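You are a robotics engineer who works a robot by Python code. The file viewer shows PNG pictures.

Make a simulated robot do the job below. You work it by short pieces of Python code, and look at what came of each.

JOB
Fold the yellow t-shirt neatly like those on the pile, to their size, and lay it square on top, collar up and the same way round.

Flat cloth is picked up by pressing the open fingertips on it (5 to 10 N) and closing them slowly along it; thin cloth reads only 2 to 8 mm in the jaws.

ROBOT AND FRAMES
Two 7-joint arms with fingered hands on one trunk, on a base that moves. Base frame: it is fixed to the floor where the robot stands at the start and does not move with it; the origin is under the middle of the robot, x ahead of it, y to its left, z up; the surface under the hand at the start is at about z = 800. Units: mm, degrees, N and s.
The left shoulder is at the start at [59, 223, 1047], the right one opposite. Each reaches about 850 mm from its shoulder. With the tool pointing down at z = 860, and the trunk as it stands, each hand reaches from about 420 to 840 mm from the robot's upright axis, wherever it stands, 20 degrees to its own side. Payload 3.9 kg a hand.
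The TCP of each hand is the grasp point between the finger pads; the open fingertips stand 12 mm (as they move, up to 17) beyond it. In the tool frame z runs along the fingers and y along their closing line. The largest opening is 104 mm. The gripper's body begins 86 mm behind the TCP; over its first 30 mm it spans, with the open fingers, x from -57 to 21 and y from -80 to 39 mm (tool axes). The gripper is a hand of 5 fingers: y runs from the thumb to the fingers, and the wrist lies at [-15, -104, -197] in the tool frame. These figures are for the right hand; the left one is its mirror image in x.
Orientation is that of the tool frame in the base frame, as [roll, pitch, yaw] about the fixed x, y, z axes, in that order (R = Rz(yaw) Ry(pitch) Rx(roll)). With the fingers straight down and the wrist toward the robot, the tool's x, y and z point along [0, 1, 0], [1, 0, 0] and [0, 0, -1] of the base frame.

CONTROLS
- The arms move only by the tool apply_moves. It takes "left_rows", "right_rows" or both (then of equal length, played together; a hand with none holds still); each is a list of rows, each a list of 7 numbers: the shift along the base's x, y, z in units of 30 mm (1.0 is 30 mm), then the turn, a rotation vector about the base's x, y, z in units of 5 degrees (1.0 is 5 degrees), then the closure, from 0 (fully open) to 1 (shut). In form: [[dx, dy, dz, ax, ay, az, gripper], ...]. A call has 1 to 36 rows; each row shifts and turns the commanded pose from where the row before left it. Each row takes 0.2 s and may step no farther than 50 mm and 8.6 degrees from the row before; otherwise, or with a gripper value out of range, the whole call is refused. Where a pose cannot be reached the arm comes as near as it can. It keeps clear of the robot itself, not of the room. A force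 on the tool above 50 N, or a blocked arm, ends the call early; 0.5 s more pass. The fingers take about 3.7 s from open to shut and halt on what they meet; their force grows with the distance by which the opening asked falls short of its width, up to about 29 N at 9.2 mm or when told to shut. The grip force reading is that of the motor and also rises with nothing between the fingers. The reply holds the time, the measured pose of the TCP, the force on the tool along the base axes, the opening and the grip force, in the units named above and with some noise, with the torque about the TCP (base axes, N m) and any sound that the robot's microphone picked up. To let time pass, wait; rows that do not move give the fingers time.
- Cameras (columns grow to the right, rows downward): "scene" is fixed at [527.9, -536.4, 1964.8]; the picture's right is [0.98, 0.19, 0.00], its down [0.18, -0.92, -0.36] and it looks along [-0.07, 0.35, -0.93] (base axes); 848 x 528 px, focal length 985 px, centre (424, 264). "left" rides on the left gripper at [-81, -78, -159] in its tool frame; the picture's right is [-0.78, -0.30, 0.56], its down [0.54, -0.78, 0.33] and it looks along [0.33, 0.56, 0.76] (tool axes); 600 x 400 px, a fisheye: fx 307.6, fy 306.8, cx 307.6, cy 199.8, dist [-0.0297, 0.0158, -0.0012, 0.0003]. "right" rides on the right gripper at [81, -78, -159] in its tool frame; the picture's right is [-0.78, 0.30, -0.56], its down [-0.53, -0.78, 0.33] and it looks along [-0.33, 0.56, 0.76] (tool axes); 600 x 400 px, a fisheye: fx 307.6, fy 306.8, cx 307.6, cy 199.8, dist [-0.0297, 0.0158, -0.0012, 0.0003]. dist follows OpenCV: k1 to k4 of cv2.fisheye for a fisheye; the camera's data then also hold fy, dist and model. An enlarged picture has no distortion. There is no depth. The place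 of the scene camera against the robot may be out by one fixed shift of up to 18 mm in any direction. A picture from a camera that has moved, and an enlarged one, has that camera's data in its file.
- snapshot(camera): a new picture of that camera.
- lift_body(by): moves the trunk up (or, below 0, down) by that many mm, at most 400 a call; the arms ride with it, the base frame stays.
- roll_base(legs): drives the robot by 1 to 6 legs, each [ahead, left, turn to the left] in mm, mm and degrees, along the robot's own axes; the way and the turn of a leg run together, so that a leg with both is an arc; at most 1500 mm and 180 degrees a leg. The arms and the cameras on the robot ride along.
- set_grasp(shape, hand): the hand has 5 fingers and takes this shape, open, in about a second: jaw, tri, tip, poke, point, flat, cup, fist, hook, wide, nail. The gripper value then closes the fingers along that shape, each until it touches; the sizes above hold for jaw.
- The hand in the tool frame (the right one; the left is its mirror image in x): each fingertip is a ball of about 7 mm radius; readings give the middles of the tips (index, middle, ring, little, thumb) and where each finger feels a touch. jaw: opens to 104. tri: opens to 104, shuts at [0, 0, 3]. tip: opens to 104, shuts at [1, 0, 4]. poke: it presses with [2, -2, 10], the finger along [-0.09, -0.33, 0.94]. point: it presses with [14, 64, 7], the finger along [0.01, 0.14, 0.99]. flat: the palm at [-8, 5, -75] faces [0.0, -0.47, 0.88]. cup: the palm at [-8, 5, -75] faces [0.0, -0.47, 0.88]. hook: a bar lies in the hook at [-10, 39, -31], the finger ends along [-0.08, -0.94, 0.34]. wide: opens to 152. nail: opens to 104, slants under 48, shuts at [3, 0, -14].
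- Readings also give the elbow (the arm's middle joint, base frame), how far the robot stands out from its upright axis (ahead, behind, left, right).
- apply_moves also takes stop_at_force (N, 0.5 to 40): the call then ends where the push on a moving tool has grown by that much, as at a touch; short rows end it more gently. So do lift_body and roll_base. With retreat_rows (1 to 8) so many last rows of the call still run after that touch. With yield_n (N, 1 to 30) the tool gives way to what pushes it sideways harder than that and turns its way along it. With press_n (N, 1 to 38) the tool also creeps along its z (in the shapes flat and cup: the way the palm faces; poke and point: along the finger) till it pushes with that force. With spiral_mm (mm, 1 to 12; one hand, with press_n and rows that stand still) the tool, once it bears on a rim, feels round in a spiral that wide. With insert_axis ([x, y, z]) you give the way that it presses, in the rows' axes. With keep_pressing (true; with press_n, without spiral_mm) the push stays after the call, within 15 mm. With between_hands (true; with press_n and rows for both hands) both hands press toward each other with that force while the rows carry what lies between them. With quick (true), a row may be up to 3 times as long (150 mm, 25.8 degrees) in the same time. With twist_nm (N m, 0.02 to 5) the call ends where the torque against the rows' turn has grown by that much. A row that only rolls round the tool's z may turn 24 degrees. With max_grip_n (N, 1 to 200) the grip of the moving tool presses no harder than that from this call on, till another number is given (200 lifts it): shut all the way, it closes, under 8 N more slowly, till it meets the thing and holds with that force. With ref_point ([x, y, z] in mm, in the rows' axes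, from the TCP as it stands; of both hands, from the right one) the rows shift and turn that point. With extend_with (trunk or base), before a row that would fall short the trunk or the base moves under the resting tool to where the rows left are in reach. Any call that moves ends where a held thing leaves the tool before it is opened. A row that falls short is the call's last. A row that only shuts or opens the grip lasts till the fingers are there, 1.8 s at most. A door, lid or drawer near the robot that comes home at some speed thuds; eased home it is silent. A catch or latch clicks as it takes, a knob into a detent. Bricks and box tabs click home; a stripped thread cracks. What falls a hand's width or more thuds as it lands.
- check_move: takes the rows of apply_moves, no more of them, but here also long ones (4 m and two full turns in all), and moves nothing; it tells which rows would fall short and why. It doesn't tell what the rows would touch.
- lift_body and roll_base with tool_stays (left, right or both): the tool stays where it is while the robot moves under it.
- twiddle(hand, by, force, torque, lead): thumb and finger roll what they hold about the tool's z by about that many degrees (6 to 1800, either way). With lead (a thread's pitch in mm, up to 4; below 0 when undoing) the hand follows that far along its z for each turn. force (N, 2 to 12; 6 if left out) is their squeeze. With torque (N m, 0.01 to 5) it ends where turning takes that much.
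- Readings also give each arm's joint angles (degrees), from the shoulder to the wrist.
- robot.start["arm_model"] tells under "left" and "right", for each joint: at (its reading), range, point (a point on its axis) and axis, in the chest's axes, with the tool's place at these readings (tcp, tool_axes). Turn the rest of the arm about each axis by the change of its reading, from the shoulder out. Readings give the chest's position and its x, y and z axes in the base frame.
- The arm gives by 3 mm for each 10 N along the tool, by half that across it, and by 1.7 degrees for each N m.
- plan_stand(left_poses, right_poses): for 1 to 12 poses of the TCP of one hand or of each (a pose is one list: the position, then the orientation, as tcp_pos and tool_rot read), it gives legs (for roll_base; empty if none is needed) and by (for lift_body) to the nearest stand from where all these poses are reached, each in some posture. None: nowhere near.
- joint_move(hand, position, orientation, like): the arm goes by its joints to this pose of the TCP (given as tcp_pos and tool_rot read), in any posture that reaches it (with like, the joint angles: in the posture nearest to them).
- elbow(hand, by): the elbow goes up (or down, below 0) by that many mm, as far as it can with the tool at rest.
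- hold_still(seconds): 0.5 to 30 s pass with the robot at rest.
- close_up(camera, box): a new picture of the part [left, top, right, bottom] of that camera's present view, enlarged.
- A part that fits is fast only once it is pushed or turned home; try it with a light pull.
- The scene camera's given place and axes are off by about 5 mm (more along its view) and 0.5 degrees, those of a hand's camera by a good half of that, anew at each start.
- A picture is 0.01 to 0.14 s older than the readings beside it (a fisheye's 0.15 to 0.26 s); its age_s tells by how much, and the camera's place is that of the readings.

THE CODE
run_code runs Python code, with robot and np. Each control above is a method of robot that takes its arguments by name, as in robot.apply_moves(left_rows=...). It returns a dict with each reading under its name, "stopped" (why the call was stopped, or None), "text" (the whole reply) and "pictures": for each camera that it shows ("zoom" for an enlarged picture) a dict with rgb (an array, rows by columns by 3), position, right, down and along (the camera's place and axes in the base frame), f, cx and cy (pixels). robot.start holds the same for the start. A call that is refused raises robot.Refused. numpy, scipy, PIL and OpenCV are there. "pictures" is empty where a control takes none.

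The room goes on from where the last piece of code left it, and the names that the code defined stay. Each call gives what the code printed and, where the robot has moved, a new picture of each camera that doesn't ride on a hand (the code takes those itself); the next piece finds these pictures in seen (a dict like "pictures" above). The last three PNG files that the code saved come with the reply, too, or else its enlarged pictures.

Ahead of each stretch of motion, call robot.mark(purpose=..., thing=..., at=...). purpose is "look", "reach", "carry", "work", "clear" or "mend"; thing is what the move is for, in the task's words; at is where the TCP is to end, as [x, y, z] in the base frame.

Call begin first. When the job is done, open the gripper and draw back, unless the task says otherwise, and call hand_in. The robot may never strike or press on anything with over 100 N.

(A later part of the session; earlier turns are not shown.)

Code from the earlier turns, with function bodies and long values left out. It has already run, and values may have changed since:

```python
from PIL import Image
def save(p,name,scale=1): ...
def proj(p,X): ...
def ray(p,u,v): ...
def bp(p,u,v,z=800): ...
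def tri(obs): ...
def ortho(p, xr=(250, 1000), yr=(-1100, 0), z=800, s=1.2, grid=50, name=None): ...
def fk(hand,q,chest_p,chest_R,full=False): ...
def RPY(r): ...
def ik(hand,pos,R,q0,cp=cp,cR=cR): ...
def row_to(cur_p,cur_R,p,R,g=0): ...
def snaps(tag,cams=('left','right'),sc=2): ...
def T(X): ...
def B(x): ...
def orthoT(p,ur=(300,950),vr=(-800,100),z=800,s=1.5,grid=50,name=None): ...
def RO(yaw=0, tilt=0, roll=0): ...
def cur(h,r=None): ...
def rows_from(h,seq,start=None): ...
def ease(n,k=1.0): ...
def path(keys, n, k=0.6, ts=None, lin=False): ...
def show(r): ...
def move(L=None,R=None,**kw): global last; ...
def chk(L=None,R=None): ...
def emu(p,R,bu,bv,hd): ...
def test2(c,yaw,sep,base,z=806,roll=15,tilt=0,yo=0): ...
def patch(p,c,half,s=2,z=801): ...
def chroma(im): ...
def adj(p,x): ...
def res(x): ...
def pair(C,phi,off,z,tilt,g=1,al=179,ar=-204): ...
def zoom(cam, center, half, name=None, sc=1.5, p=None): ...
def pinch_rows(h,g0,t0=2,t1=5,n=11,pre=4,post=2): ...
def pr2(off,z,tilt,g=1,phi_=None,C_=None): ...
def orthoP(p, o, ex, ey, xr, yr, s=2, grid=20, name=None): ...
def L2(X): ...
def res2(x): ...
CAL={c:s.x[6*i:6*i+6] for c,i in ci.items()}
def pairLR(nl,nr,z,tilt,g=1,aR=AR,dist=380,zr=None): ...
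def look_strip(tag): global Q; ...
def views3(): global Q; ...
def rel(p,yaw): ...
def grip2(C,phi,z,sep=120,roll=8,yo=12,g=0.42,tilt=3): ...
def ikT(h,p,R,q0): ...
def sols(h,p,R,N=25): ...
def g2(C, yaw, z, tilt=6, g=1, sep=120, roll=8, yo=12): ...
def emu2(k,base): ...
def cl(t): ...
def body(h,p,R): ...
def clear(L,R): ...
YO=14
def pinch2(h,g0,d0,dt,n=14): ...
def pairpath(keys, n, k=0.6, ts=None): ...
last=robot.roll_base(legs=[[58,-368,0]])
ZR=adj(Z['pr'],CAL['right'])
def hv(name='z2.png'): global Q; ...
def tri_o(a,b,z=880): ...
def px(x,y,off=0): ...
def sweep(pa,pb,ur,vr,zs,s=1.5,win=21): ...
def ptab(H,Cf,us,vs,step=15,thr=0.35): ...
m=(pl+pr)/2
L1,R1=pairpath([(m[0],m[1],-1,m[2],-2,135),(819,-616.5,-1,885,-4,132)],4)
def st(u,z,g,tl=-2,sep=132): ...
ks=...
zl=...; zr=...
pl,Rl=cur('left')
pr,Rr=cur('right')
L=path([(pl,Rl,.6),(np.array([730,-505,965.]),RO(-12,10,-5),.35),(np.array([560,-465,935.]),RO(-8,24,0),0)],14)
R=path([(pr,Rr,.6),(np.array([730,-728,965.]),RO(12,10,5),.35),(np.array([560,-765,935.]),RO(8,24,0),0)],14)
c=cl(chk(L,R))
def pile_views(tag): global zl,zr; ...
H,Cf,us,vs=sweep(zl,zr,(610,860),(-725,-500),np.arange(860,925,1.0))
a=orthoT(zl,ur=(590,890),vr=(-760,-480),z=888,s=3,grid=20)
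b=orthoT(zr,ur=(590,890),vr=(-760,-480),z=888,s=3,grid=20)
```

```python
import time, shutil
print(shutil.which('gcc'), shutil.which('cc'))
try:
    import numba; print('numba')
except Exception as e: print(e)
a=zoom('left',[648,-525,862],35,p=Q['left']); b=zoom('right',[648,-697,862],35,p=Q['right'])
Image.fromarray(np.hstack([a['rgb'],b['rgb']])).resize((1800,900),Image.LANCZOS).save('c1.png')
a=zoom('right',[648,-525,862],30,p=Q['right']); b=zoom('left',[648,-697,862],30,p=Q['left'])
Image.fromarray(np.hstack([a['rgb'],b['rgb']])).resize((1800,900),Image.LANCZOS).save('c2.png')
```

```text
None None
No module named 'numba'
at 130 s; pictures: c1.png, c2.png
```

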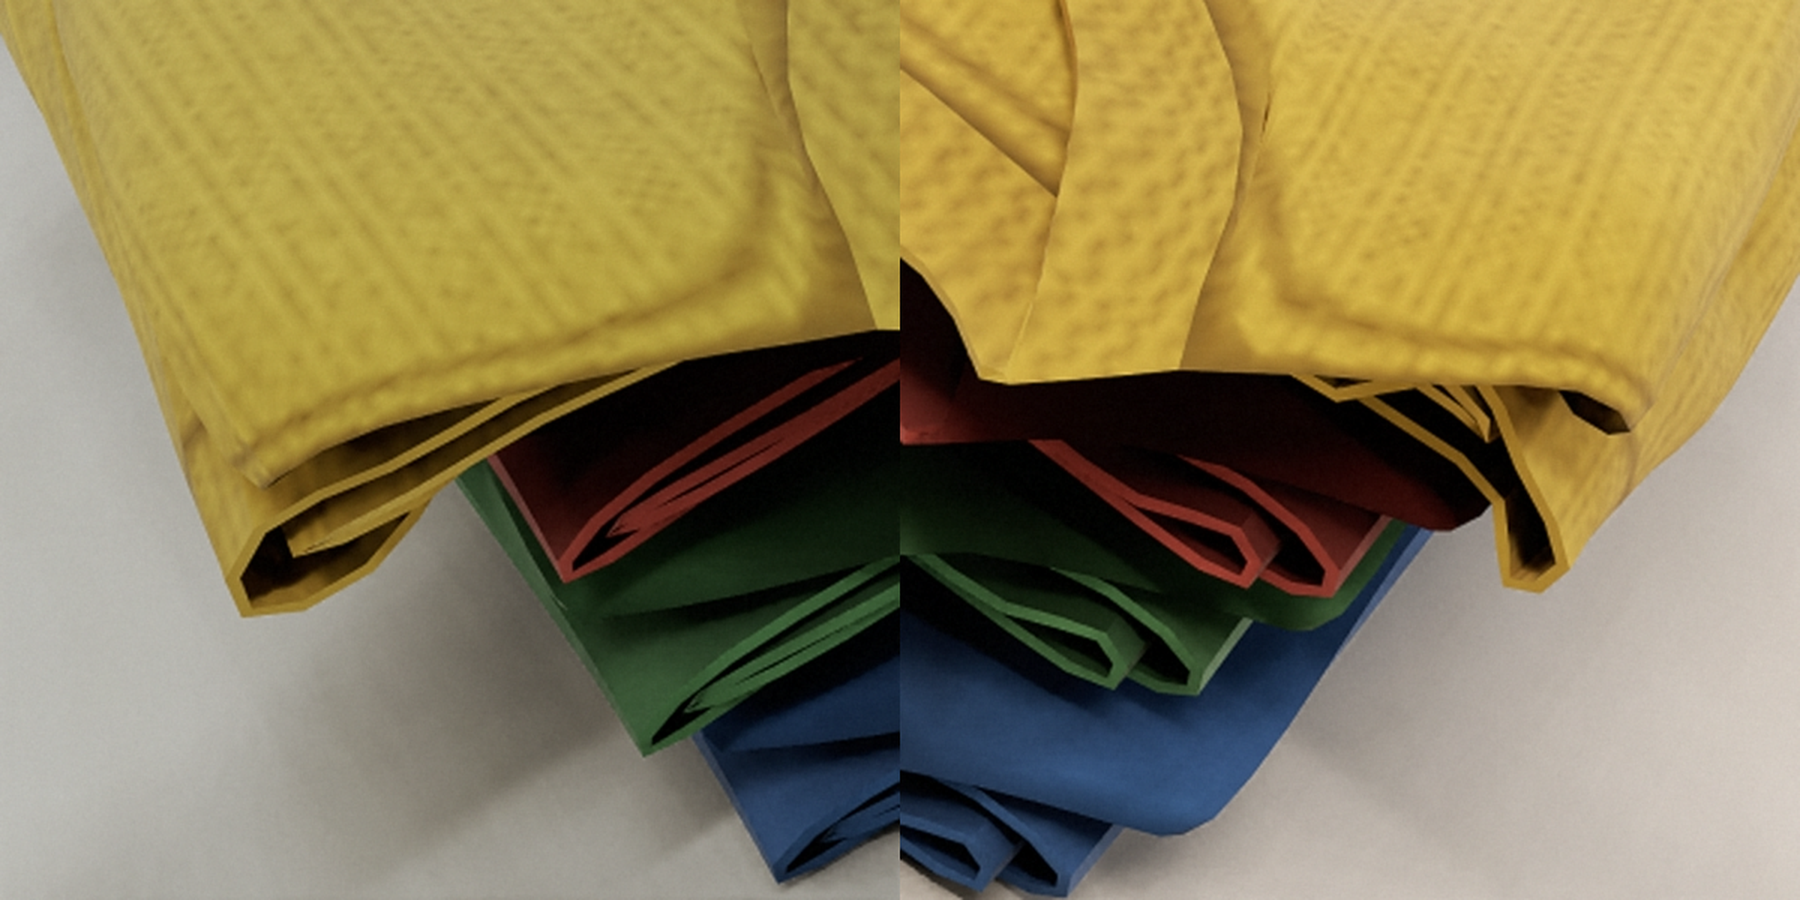

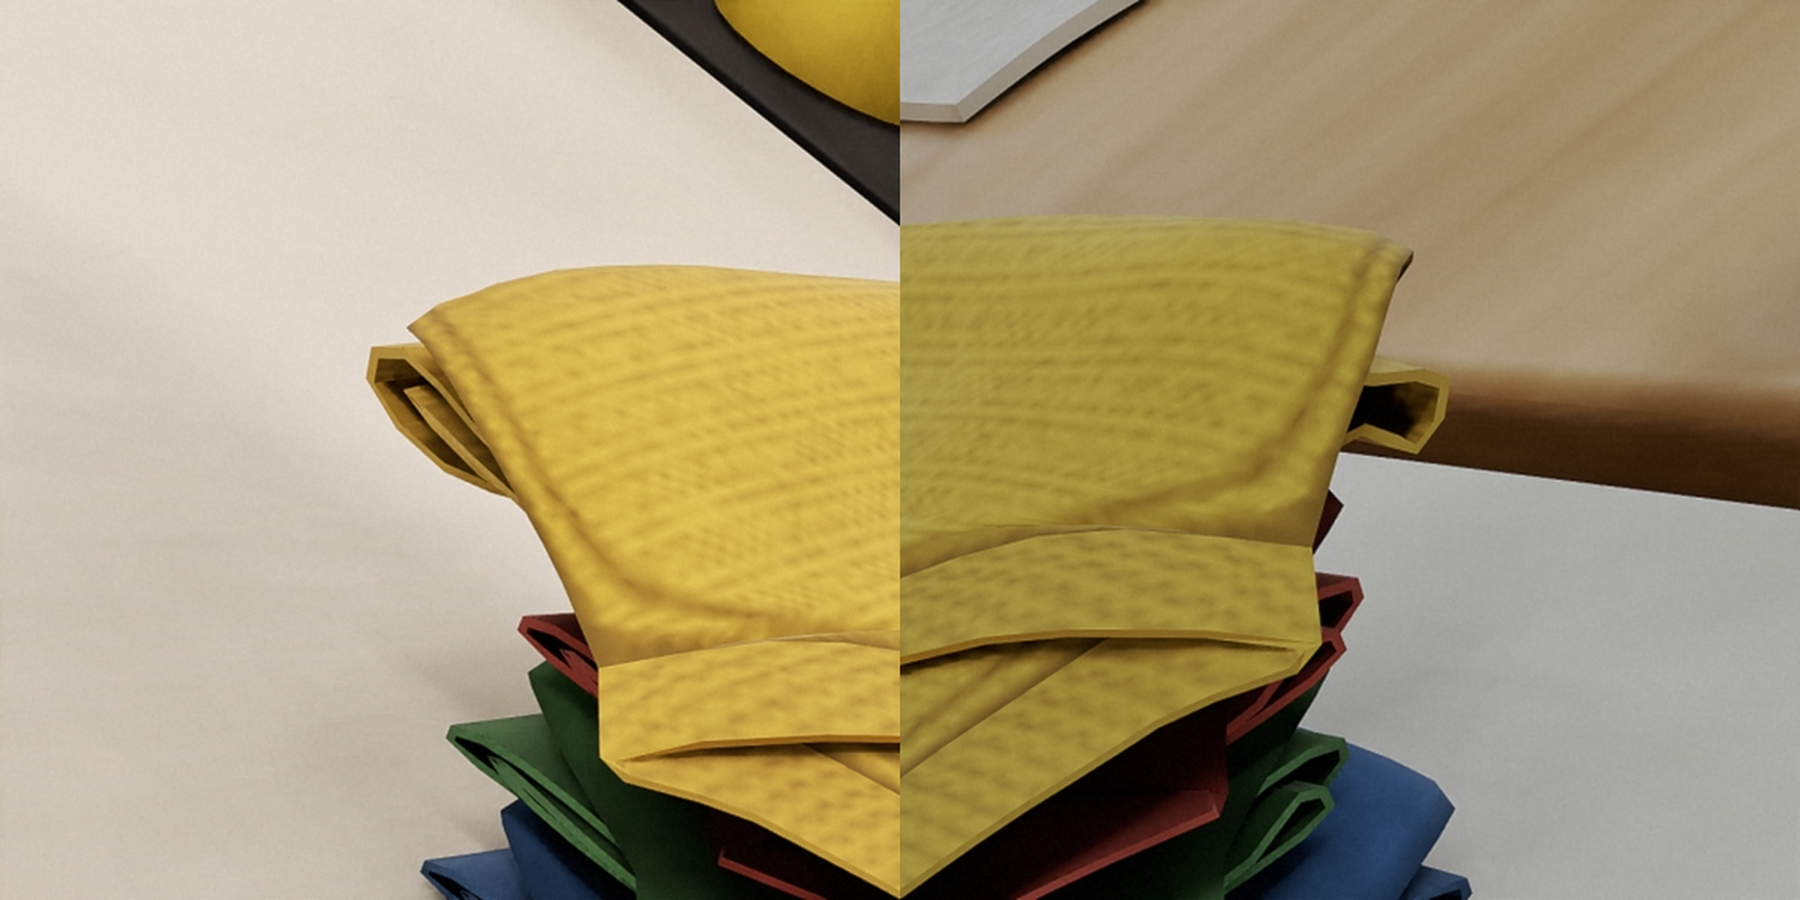

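```python
from PIL import ImageDraw
def make_rod(w,fl,fr,z0,up,ds=7.,gap=8.):
    # body of width w; flaps of length fl (left), fr (right) folded above (up=1) or below
    r=gap/2; th=np.linspace(0,np.pi,12)
    P_=[(-w/2+r+fl,z0+up*gap)]+[(-w/2+r-r*np.sin(t),z0+up*(r+r*np.cos(t))) for t in th]+[(w/2-r+r*np.sin(t),z0+up*(r-r*np.cos(t))) for t in th]+[(w/2-r-fr,z0+up*gap)]
    P_=np.array(P_); s=np.r_[0,np.cumsum(np.linalg.norm(np.diff(P_,axis=0),axis=1))]; n=int(round(s[-1]/ds)); t=np.linspace(0,s[-1],n+1)
    return np.stack([np.interp(t,s,P_[:,0]),np.interp(t,s,P_[:,1])],1),s[-1]/n
class Sim:
    def __init__(S,Lg=20,mu=0.6,muf=1.0,mup=0.6):
        a,d1=make_rod(208,52,52,2,1); b,d2=make_rod(198,85,85,25,-1)
        S.x=np.vstack([a,b]); S.n1=len(a); N=len(S.x); S.v=np.zeros_like(S.x); S.g=9810.
        S.i=np.r_[np.arange(len(a)-1),len(a)+np.arange(len(b)-1)]; S.l=np.r_[np.full(len(a)-1,d1),np.full(len(b)-1,d2)]
        S.h=np.array([k for k in range(len(S.i)-1) if S.i[k+1]==S.i[k]+1]); S.kb=S.g*Lg**3/7/7
        S.mu,S.muf,S.mup=mu,muf,mup; S.dt=2e-4; S.ks=3e6; S.kc=1.2e6; S.t=3.
        S.far=np.abs(np.arange(N)[:,None]-(S.i[None]+0.5))>1.6
    def step(S,fing=(),fv=(),it=0):
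        x,v,dt=S.x,S.v,S.dt; N=len(x); f=np.zeros_like(x); f[:,1]-=S.g; f-=25*v
        e=x[S.i+1]-x[S.i]; L=np.hypot(e[:,0],e[:,1]); t=e/L[:,None]; n=np.stack([-t[:,1],t[:,0]],1); dv=v[S.i+1]-v[S.i]
        fs=(S.ks*(L-S.l)+300*(dv*t).sum(1))[:,None]*t
        a,b=t[S.h],t[S.h+1]; ang=np.arctan2(a[:,0]*b[:,1]-a[:,1]*b[:,0],(a*b).sum(1)); w=(dv*n).sum(1)/L
        M=S.kb*(ang+0.002*(w[S.h+1]-w[S.h])); tq=np.zeros(len(L)); tq[S.h]+=M; tq[S.h+1]-=M
        fs-=(tq/L)[:,None]*n; f[S.i]+=fs; f[S.i+1]-=fs
        if it%25==0:
            mid=(x[S.i]+x[S.i+1])/2; d2=((x[:,None]-mid[None])**2).sum(-1); S.pi,S.pj=np.nonzero((d2<64)&S.far)
        pi,pj=S.pi,S.pj; A=S.i[pj]; s=np.clip(((x[pi]-x[A])*t[pj]).sum(1)/L[pj],0,1); d=x[pi]-x[A]-s[:,None]*e[pj]; D=np.hypot(d[:,0],d[:,1]); m=D<S.t
        def cf(nn,pen,rv,mu):
            vn=(rv*nn).sum(1); fn=np.maximum(S.kc*pen-200*vn,0); vt=rv-vn[:,None]*nn; sp=np.hypot(vt[:,0],vt[:,1])+1e-9
            return fn[:,None]*nn-(np.minimum(mu*fn,sp*0.2/dt)/sp)[:,None]*vt
        if m.any():
            pi,A,s,d,D=pi[m],A[m],s[m][:,None],d[m],D[m]
            F=cf(d/D[:,None],S.t-D,v[pi]-(1-s)*v[A]-s*v[A+1],S.mu)
            np.add.at(f,pi,F); np.add.at(f,A,-(1-s)*F); np.add.at(f,A+1,-s*F)
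        q=np.stack([np.clip(x[:,0],-83,83),np.minimum(x[:,1],-6)],1); d=x-q; D=np.hypot(d[:,0],d[:,1])+1e-9; m=D<7.5
        f[m]+=cf(d[m]/D[m,None],7.5-D[m],v[m],S.mup)
        for (p0,p1),vv in zip(fing,fv):
            ee=p1-p0; s=np.clip((x-p0)@ee/(ee@ee),0,1); d=x-p0-s[:,None]*ee; D=np.hypot(d[:,0],d[:,1])+1e-9; m=D<8.5
            if m.any(): f[m]+=cf(d[m]/D[m,None],8.5-D[m],v[m]-vv,S.muf)
        v+=dt*f; x+=dt*v
    def run(S,keys,lean=0):
        # keys: (t, x of right fingertip centre, z); left is the mirror image
        K=np.array(keys,float); dirv=np.array([np.sin(np.radians(lean)),np.cos(np.radians(lean))])*70; mir=np.array([-1,1]); shots=[]; nxt=1
        for it in range(int(K[-1,0]/S.dt)+1):
            tt=it*S.dt; k=min(np.searchsorted(K[:,0],tt,'right'),len(K)-1); vv=(K[k,1:]-K[k-1,1:])/(K[k,0]-K[k-1,0]); p=K[k-1,1:]+vv*(tt-K[k-1,0])
            fg=[(p,p+dirv),(p*mir,(p+dirv)*mir)]; S.step(fg,[vv,vv*mir],it)
            if nxt<len(K) and tt>=K[nxt,0]-2*S.dt: shots.append((S.x.copy(),fg)); nxt+=1
        return shots
    def stat(S):
        a,b=S.x[:S.n1],S.x[S.n1:]; return dict(w_low=round(np.ptp(a[:,0])+3),w_up=round(np.ptp(b[:,0])+3),top=round(S.x[:,1].max()+1.5))
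def draw(shots,n1):
    im=Image.new('RGB',(480*len(shots),190),'white'); D=ImageDraw.Draw(im)
    for k,(x,fg) in enumerate(shots):
        tr=lambda P_:[(480*k+240+1.8*a,150-1.8*b) for a,b in P_]
        D.rectangle(tr([(-89,0),(89,-20)]),fill=(220,120,120)); D.line(tr(x[:n1]),fill=(200,120,0),width=4); D.line(tr(x[n1:]),fill=(0,120,200),width=4)
        for p0,p1 in fg:
            D.line(tr([p0,p1]),fill='gray',width=25); D.ellipse(tr([p0+[-7,7],p0+[7,-7]]),fill='gray')
    return np.array(im)
import copy
t0=time.time(); S0=Sim(); sh0=S0.run([(0,140,0),(0.6,140,0)]); print(S0.stat(),time.time()-t0)
tests={'flat push':([(0,114,-3),(0.6,82,-3),(1.1,120,-3),(1.5,120,-3)],0),'push up':([(0,114,-20),(0.35,98,-4),(0.7,80,16),(1.1,125,16),(1.5,125,16)],0),'groove':([(0,114,12),(0.7,72,14),(1.2,125,14),(1.6,125,14)],90)}
ims=[]
for k,(keys,lean) in tests.items():
    S=copy.deepcopy(S0); sh=S.run(keys,lean); print(k,S.stat(),time.time()-t0); ims.append(draw([sh0[0],sh[-3],sh[-1]],S.n1))
Image.fromarray(np.vstack(ims)).save('sim.png')
```

```text
{'w_low': 213, 'w_up': 191, 'top': 30} 0.6453006267547607
flat push {'w_low': 199, 'w_up': 181, 'top': 32} 2.493971824645996
push up {'w_low': 205, 'w_up': 185, 'top': 31} 4.376095533370972
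groove {'w_low': 288, 'w_up': 190, 'top': 24} 6.925376892089844
at 130 s; pictures: sim.png
```

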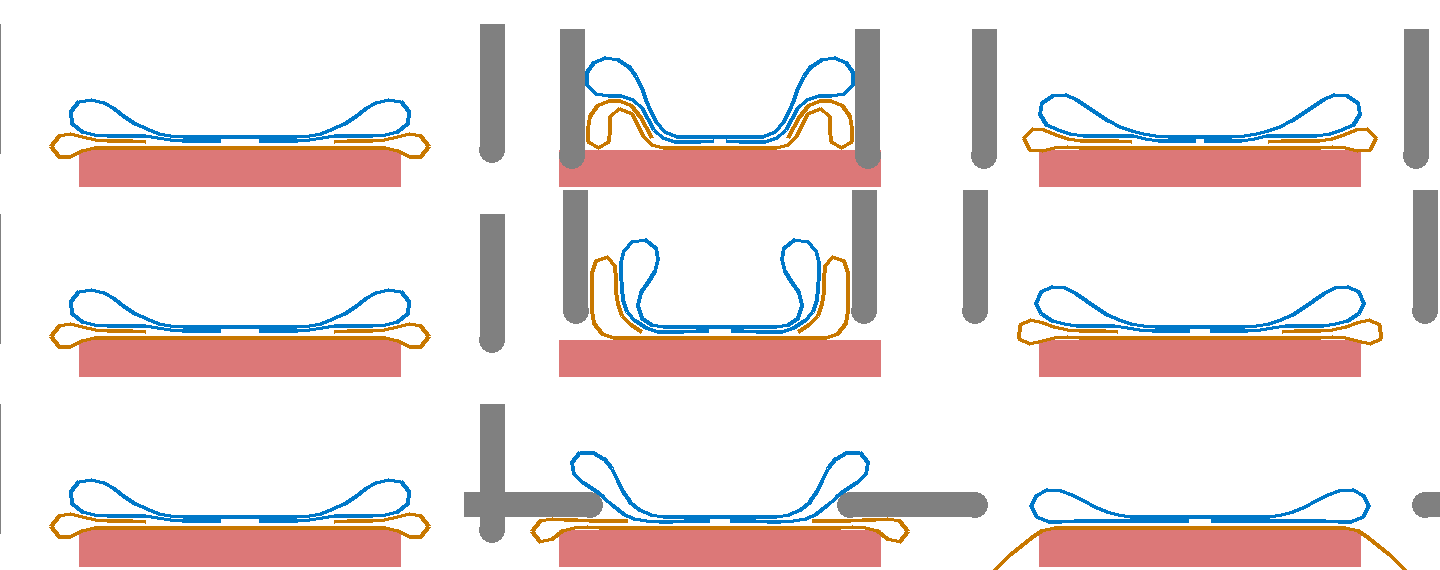

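```python
base={}
for par in ((20,0.6,1.0,0.6),(25,0.4,1.0,0.4),(17,0.9,1.2,0.8)):
    S0=Sim(*par); S0.run([(0,140,0),(0.6,140,0)]); base[par]=S0
print({k:v.stat() for k,v in base.items()})
tests={}
for xe in (88,78,66):
    tests[f'level{xe}']=([(0,116,-2),(0.3,99,-2),(0.5,94,8),(0.9,xe,9),(1.5,120,9),(1.9,120,9)],0)
    tests[f'high{xe}']=([(0,116,8),(0.9,xe,9),(1.5,120,9),(1.9,120,9)],0)
    tests[f'lean{xe}']=([(0,120,5),(0.9,xe,9),(1.5,120,9),(1.9,120,9)],-15)
ims=[]; t0=time.time()
for k,(keys,lean) in tests.items():
    row=[]; out=[]
    for par,S0 in base.items():
        S=copy.deepcopy(S0); sh=S.run(keys,lean); out.append(tuple(S.stat().values())); row.append(draw([sh[-3],sh[-1]],S.n1))
    print(k,out,round(time.time()-t0)); ims.append(np.hstack(row))
Image.fromarray(np.vstack(ims)).resize((1920,1140)).save('sim.png')
```

```text
{(20, 0.6, 1.0, 0.6): {'w_low': 213, 'w_up': 191, 'top': 30}, (25, 0.4, 1.0, 0.4): {'w_low': 215, 'w_up': 185, 'top': 38}, (17, 0.9, 1.2, 0.8): {'w_low': 212, 'w_up': 195, 'top': 25}}
level88 [(213, 188, 30), (200, 173, 40), (213, 193, 25)] 7
high88 [(218, 190, 28), (226, 185, 36), (216, 194, 24)] 13
lean88 [(219, 190, 28), (227, 182, 35), (215, 193, 24)] 20
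level78 [(214, 186, 29), (200, 173, 40), (213, 191, 25)] 27
high78 [(220, 187, 28), (233, 185, 34), (217, 192, 24)] 33
lean78 [(220, 186, 28), (233, 182, 33), (218, 190, 24)] 40
level66 [(213, 183, 29), (200, 173, 40), (212, 185, 25)] 47
high66 [(217, 184, 28), (232, 185, 34), (217, 188, 24)] 54
lean66 [(219, 183, 27), (232, 182, 34), (216, 186, 24)] 61
at 130 s; pictures: sim.png
```

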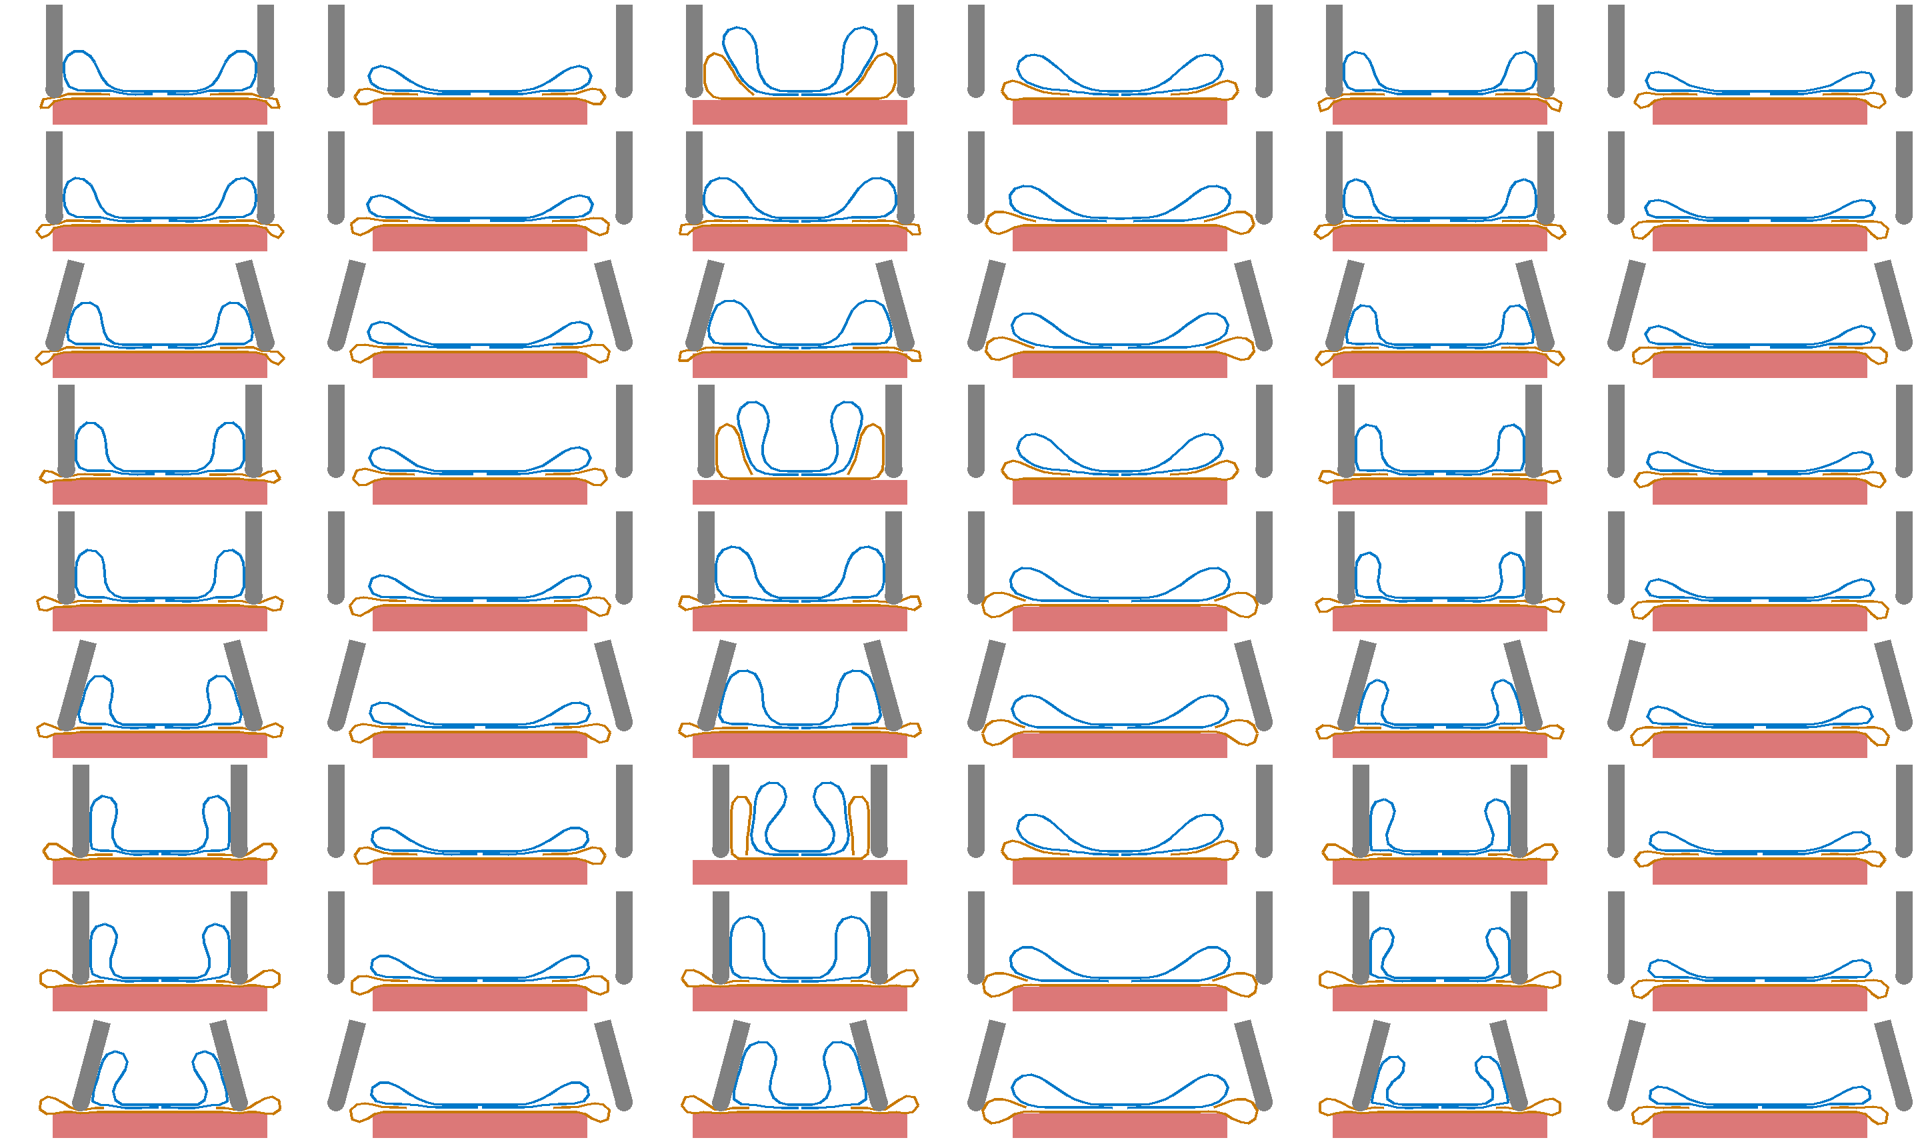

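```python
tests={}
for lean in (0,25):
  for xe,ze in ((80,16),(62,14),(70,35)):
    tests[f'up{lean}_{xe}_{ze}']=([(0,120,-22),(0.35,98,-14),(0.6,95,6),(1.0,xe,ze),(1.6,125,ze),(2.0,125,ze)],lean)
tests['up0_62_slowdown']=([(0,120,-22),(0.35,98,-14),(0.6,95,6),(1.0,62,14),(1.4,92,9),(1.7,125,-15),(2.1,125,-15)],0)
tests['up0_62_liftoff']=([(0,120,-22),(0.35,98,-14),(0.6,95,6),(1.0,62,14),(1.4,70,60),(1.7,100,100),(2.1,100,100)],0)
tests['wall97']=([(0,120,-30),(0.6,97,-30),(1.2,125,-30),(1.6,125,-30)],0)
tests['wall97up']=([(0,120,-45),(0.5,97,-45),(1.0,97,-5),(1.5,125,-5),(1.9,125,-5)],0)
ims=[]; t0=time.time()
for k,(keys,lean) in tests.items():
    row=[]; out=[]
    for par,S0 in base.items():
        S=copy.deepcopy(S0); sh=S.run(keys,lean); out.append(tuple(S.stat().values())); row.append(draw([sh[min(2,len(sh)-3)],sh[-1]],S.n1))
    print(k,out,round(time.time()-t0)); ims.append(np.hstack(row))
Image.fromarray(np.vstack(ims)).resize((1920,1266)).save('sim.png')
```

```text
up0_80_16 [(202, 183, 32), (202, 174, 39), (202, 187, 28)] 7
up0_62_14 [(200, 95, 40), (199, 173, 40), (201, 184, 28)] 14
up0_70_35 [(206, 185, 31), (202, 174, 39), (204, 189, 27)] 21
up25_80_16 [(209, 187, 30), (215, 179, 37), (212, 192, 25)] 28
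up25_62_14 [(210, 187, 30), (212, 178, 38), (219, 106, 30)] 35
up25_70_35 [(213, 188, 30), (214, 179, 37), (236, 151, 44)] 41
up0_62_slowdown [(200, 90, 36), (200, 173, 40), (201, 184, 28)] 48
up0_62_liftoff [(201, 92, 38), (196, 172, 41), (202, 93, 30)] 55
wall97 [(205, 187, 31), (209, 175, 38), (208, 192, 26)] 60
wall97up [(201, 183, 32), (202, 174, 39), (204, 189, 27)] 66
at 130 s; pictures: sim.png
```

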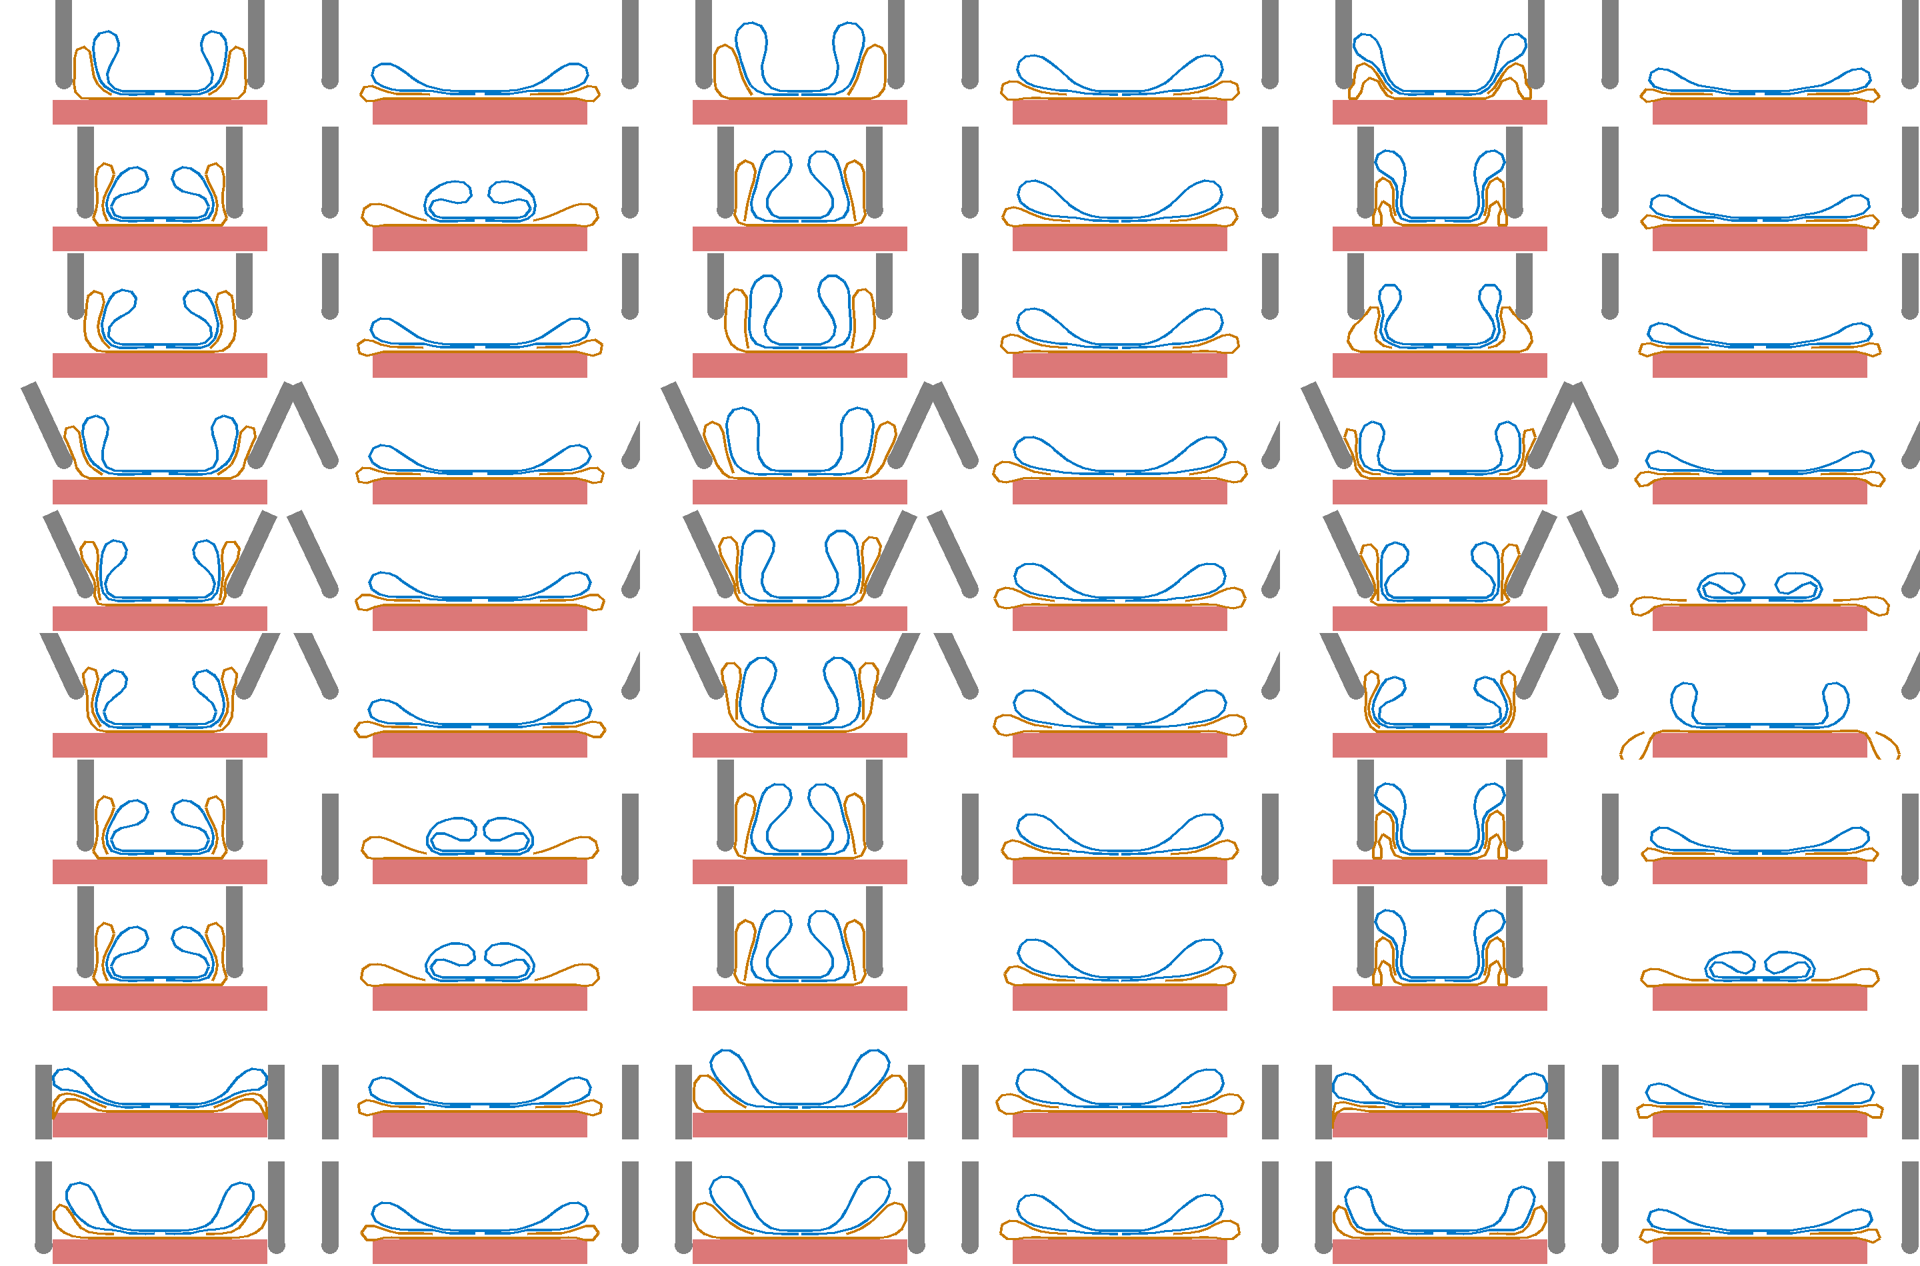

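```python
def pas(x1,x2,z2,t=0): return [(t,120,-40),(t+0.4,x1,-40),(t+0.9,x1,4),(t+1.2,x2,z2),(t+1.7,125,z2),(t+2.0,125,-40)]
tests={'97':(pas(98,97,6),0),'86':(pas(98,86,10),0),'86lean-12':(pas(102,88,10),-12),'78':(pas(98,78,10),0)}
ims=[]; t0=time.time()
for k,(keys,lean) in tests.items():
    row=[]; out=[]
    for par,S0 in base.items():
        S=copy.deepcopy(S0); o=[]
        for rep in range(3):
            sh=S.run(keys,lean); o.append(tuple(S.stat().values()))
        out.append(o); row.append(draw([sh[2],sh[-1]],S.n1))
    print(k,out,round(time.time()-t0)); ims.append(np.hstack(row))
Image.fromarray(np.vstack(ims)).resize((1920,506)).save('sim.png')
hv('hv.png')
a=orthoT(Q['right'],ur=(560,920),vr=(-900,-660),z=800,s=2.5,grid=20); b=orthoT(Q['left'],ur=(560,920),vr=(-900,-660),z=800,s=2.5,grid=20); c=orthoT(ZR,ur=(560,920),vr=(-900,-660),z=800,s=2.5,grid=20)
Image.fromarray(np.hstack([a,b,c])).save('wood.png')
```

```text
97 [[(199, 181, 32), (196, 179, 33), (195, 179, 33)], [(196, 172, 41), (191, 172, 42), (189, 171, 42)], [(203, 188, 28), (198, 183, 28), (194, 183, 29)]] 19
86 [[(197, 180, 32), (192, 179, 33), (190, 179, 34)], [(195, 172, 41), (187, 171, 43), (182, 171, 43)], [(203, 187, 28), (196, 183, 28), (192, 182, 29)]] 39
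86lean-12 [[(192, 179, 33), (188, 178, 35), (183, 178, 36)], [(183, 171, 43), (180, 172, 43), (179, 172, 44)], [(198, 183, 28), (191, 182, 29), (187, 183, 29)]] 59
78 [[(197, 179, 32), (192, 179, 33), (190, 179, 34)], [(194, 172, 41), (185, 171, 43), (181, 172, 43)], [(203, 187, 28), (197, 183, 28), (192, 182, 29)]] 80
at 132 s; pictures: sim.png, wood.png
```

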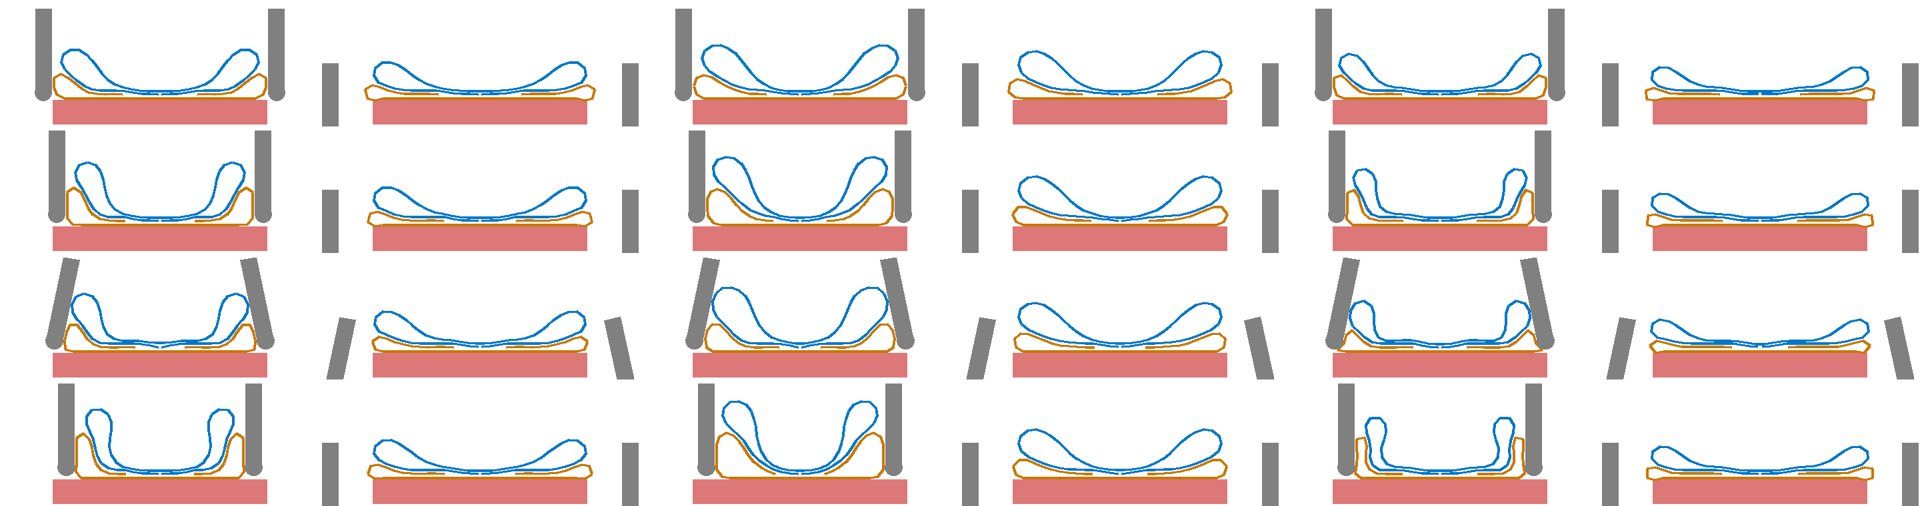

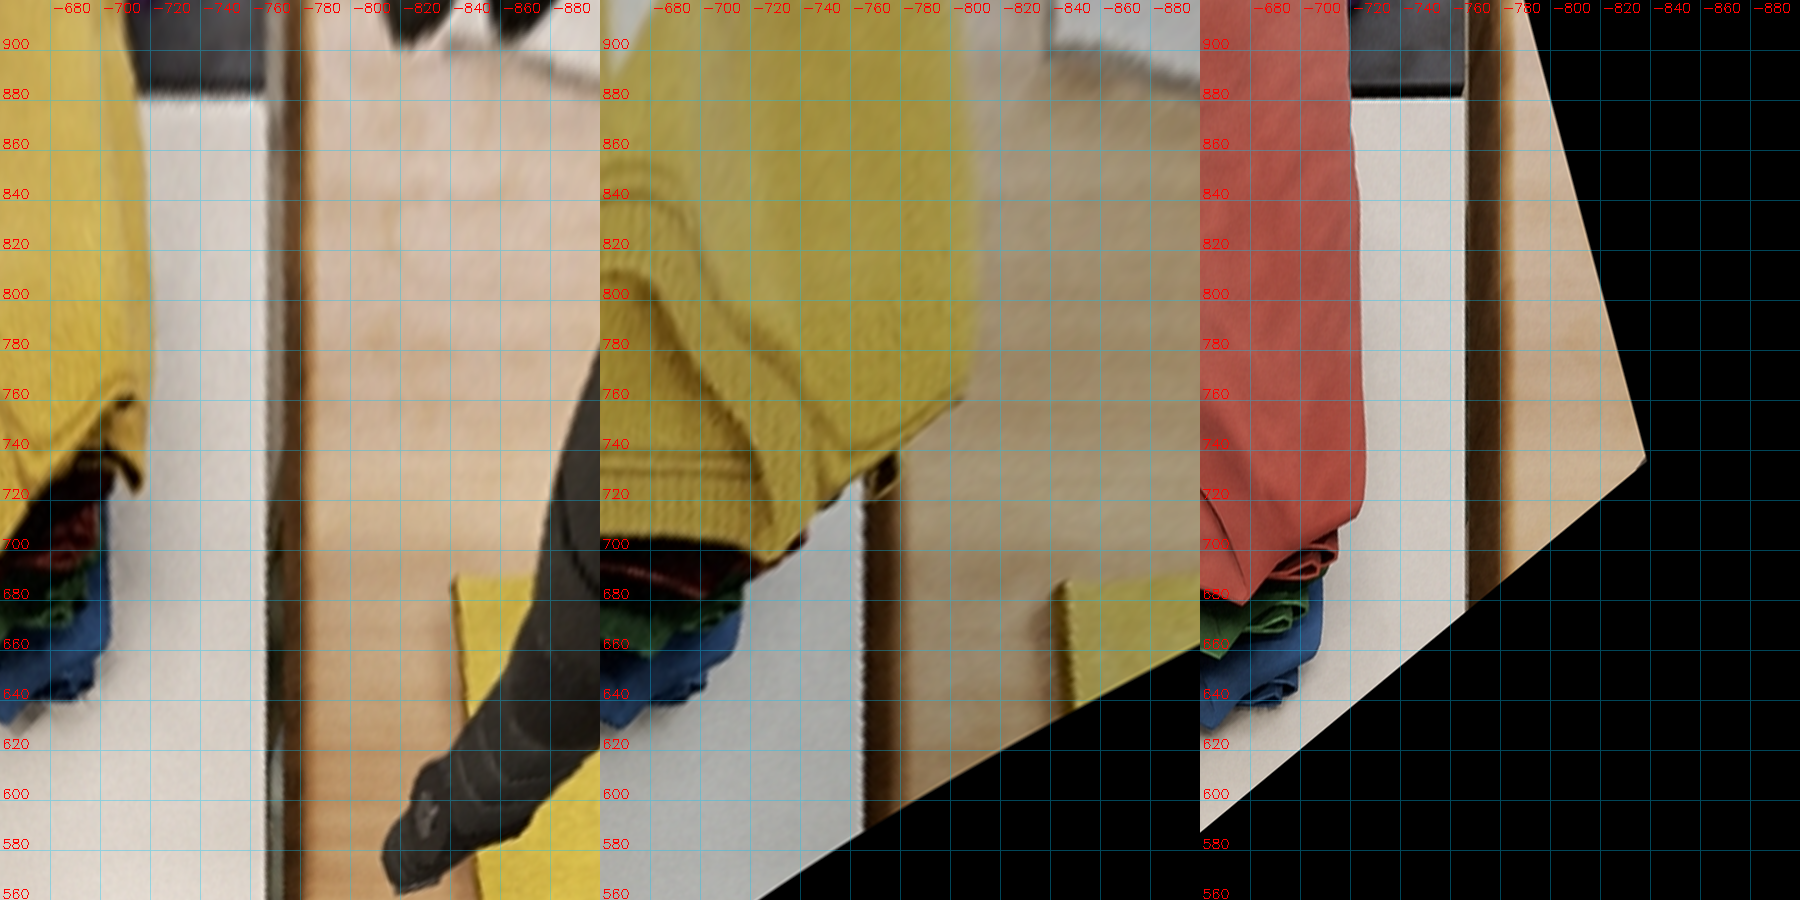

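```python
tests={'follow':([(0,130,-35),(0.4,107,-35),(0.9,98,0),(1.2,86,10),(1.7,125,12),(2.0,125,12)],-15),
'follow82':([(0,130,-35),(0.4,107,-35),(0.9,98,0),(1.05,93,8),(1.3,80,10),(1.8,125,12),(2.1,125,12)],-15),
'straight':([(0,130,-35),(0.4,107,-35),(0.9,104,0),(1.2,86,10),(1.7,125,12),(2.0,125,12)],-15),
'short':([(0,130,-22),(0.4,104,-22),(0.9,98,0),(1.2,86,10),(1.7,125,12),(2.0,125,12)],-15),
'low':([(0,130,-35),(0.4,107,-35),(0.9,98,-5),(1.2,96,0),(1.7,125,0),(2.0,125,0)],-15)}
ims=[]
for k,(keys,lean) in tests.items():
    row=[]; out=[]
    for par,S0 in base.items():
        S=copy.deepcopy(S0); sh=S.run(keys,lean); out.append(tuple(S.stat().values())); row.append(draw([sh[-3],sh[-1]],S.n1))
    print(k,out); ims.append(np.hstack(row))
Image.fromarray(np.vstack(ims)).resize((1920,633)).save('sim.png')
def side(x,z,u=672,tl=-5,g=0):
    # x: middle fingertip centre from the pile's middle, z: above that side's top edge
    out=[]
    for h,sg,zt in (('left',1,853),('right',-1,857)):
        R_=RO(-90*sg,tl); tip=np.array([u+11,-614.5+sg*x,zt+z]); out.append((tip-R_@np.array([11*sg,59,3.8]),R_,g))
    return out
ks=[side(150,50),side(135,-33),side(107,-33),side(98,0),side(86,11),side(130,14)]
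print([k[0][0].round() for k in ks],[k[1][0].round() for k in ks])
print(cl(chk([k[0] for k in ks],[k[1] for k in ks])))
```

```text
follow [(205, 184, 31), (224, 182, 35), (204, 190, 26)]
follow82 [(205, 183, 30), (235, 182, 33), (204, 188, 27)]
straight [(205, 183, 30), (188, 171, 43), (204, 189, 26)]
short [(205, 184, 31), (224, 182, 35), (204, 189, 26)]
low [(200, 181, 32), (219, 183, 36), (204, 188, 27)]
[array([ 672., -406.,  912.]), array([ 672., -421.,  829.]), array([ 672., -449.,  829.]), array([ 672., -458.,  862.]), array([ 672., -470.,  873.]), array([ 672., -426.,  876.])] [array([ 672., -823.,  916.]), array([ 672., -808.,  833.]), array([ 672., -780.,  833.]), array([ 672., -771.,  866.]), array([ 672., -759.,  877.]), array([ 672., -803.,  880.])]
every row is in reach
at 134 s; pictures: scene, sim.png
```

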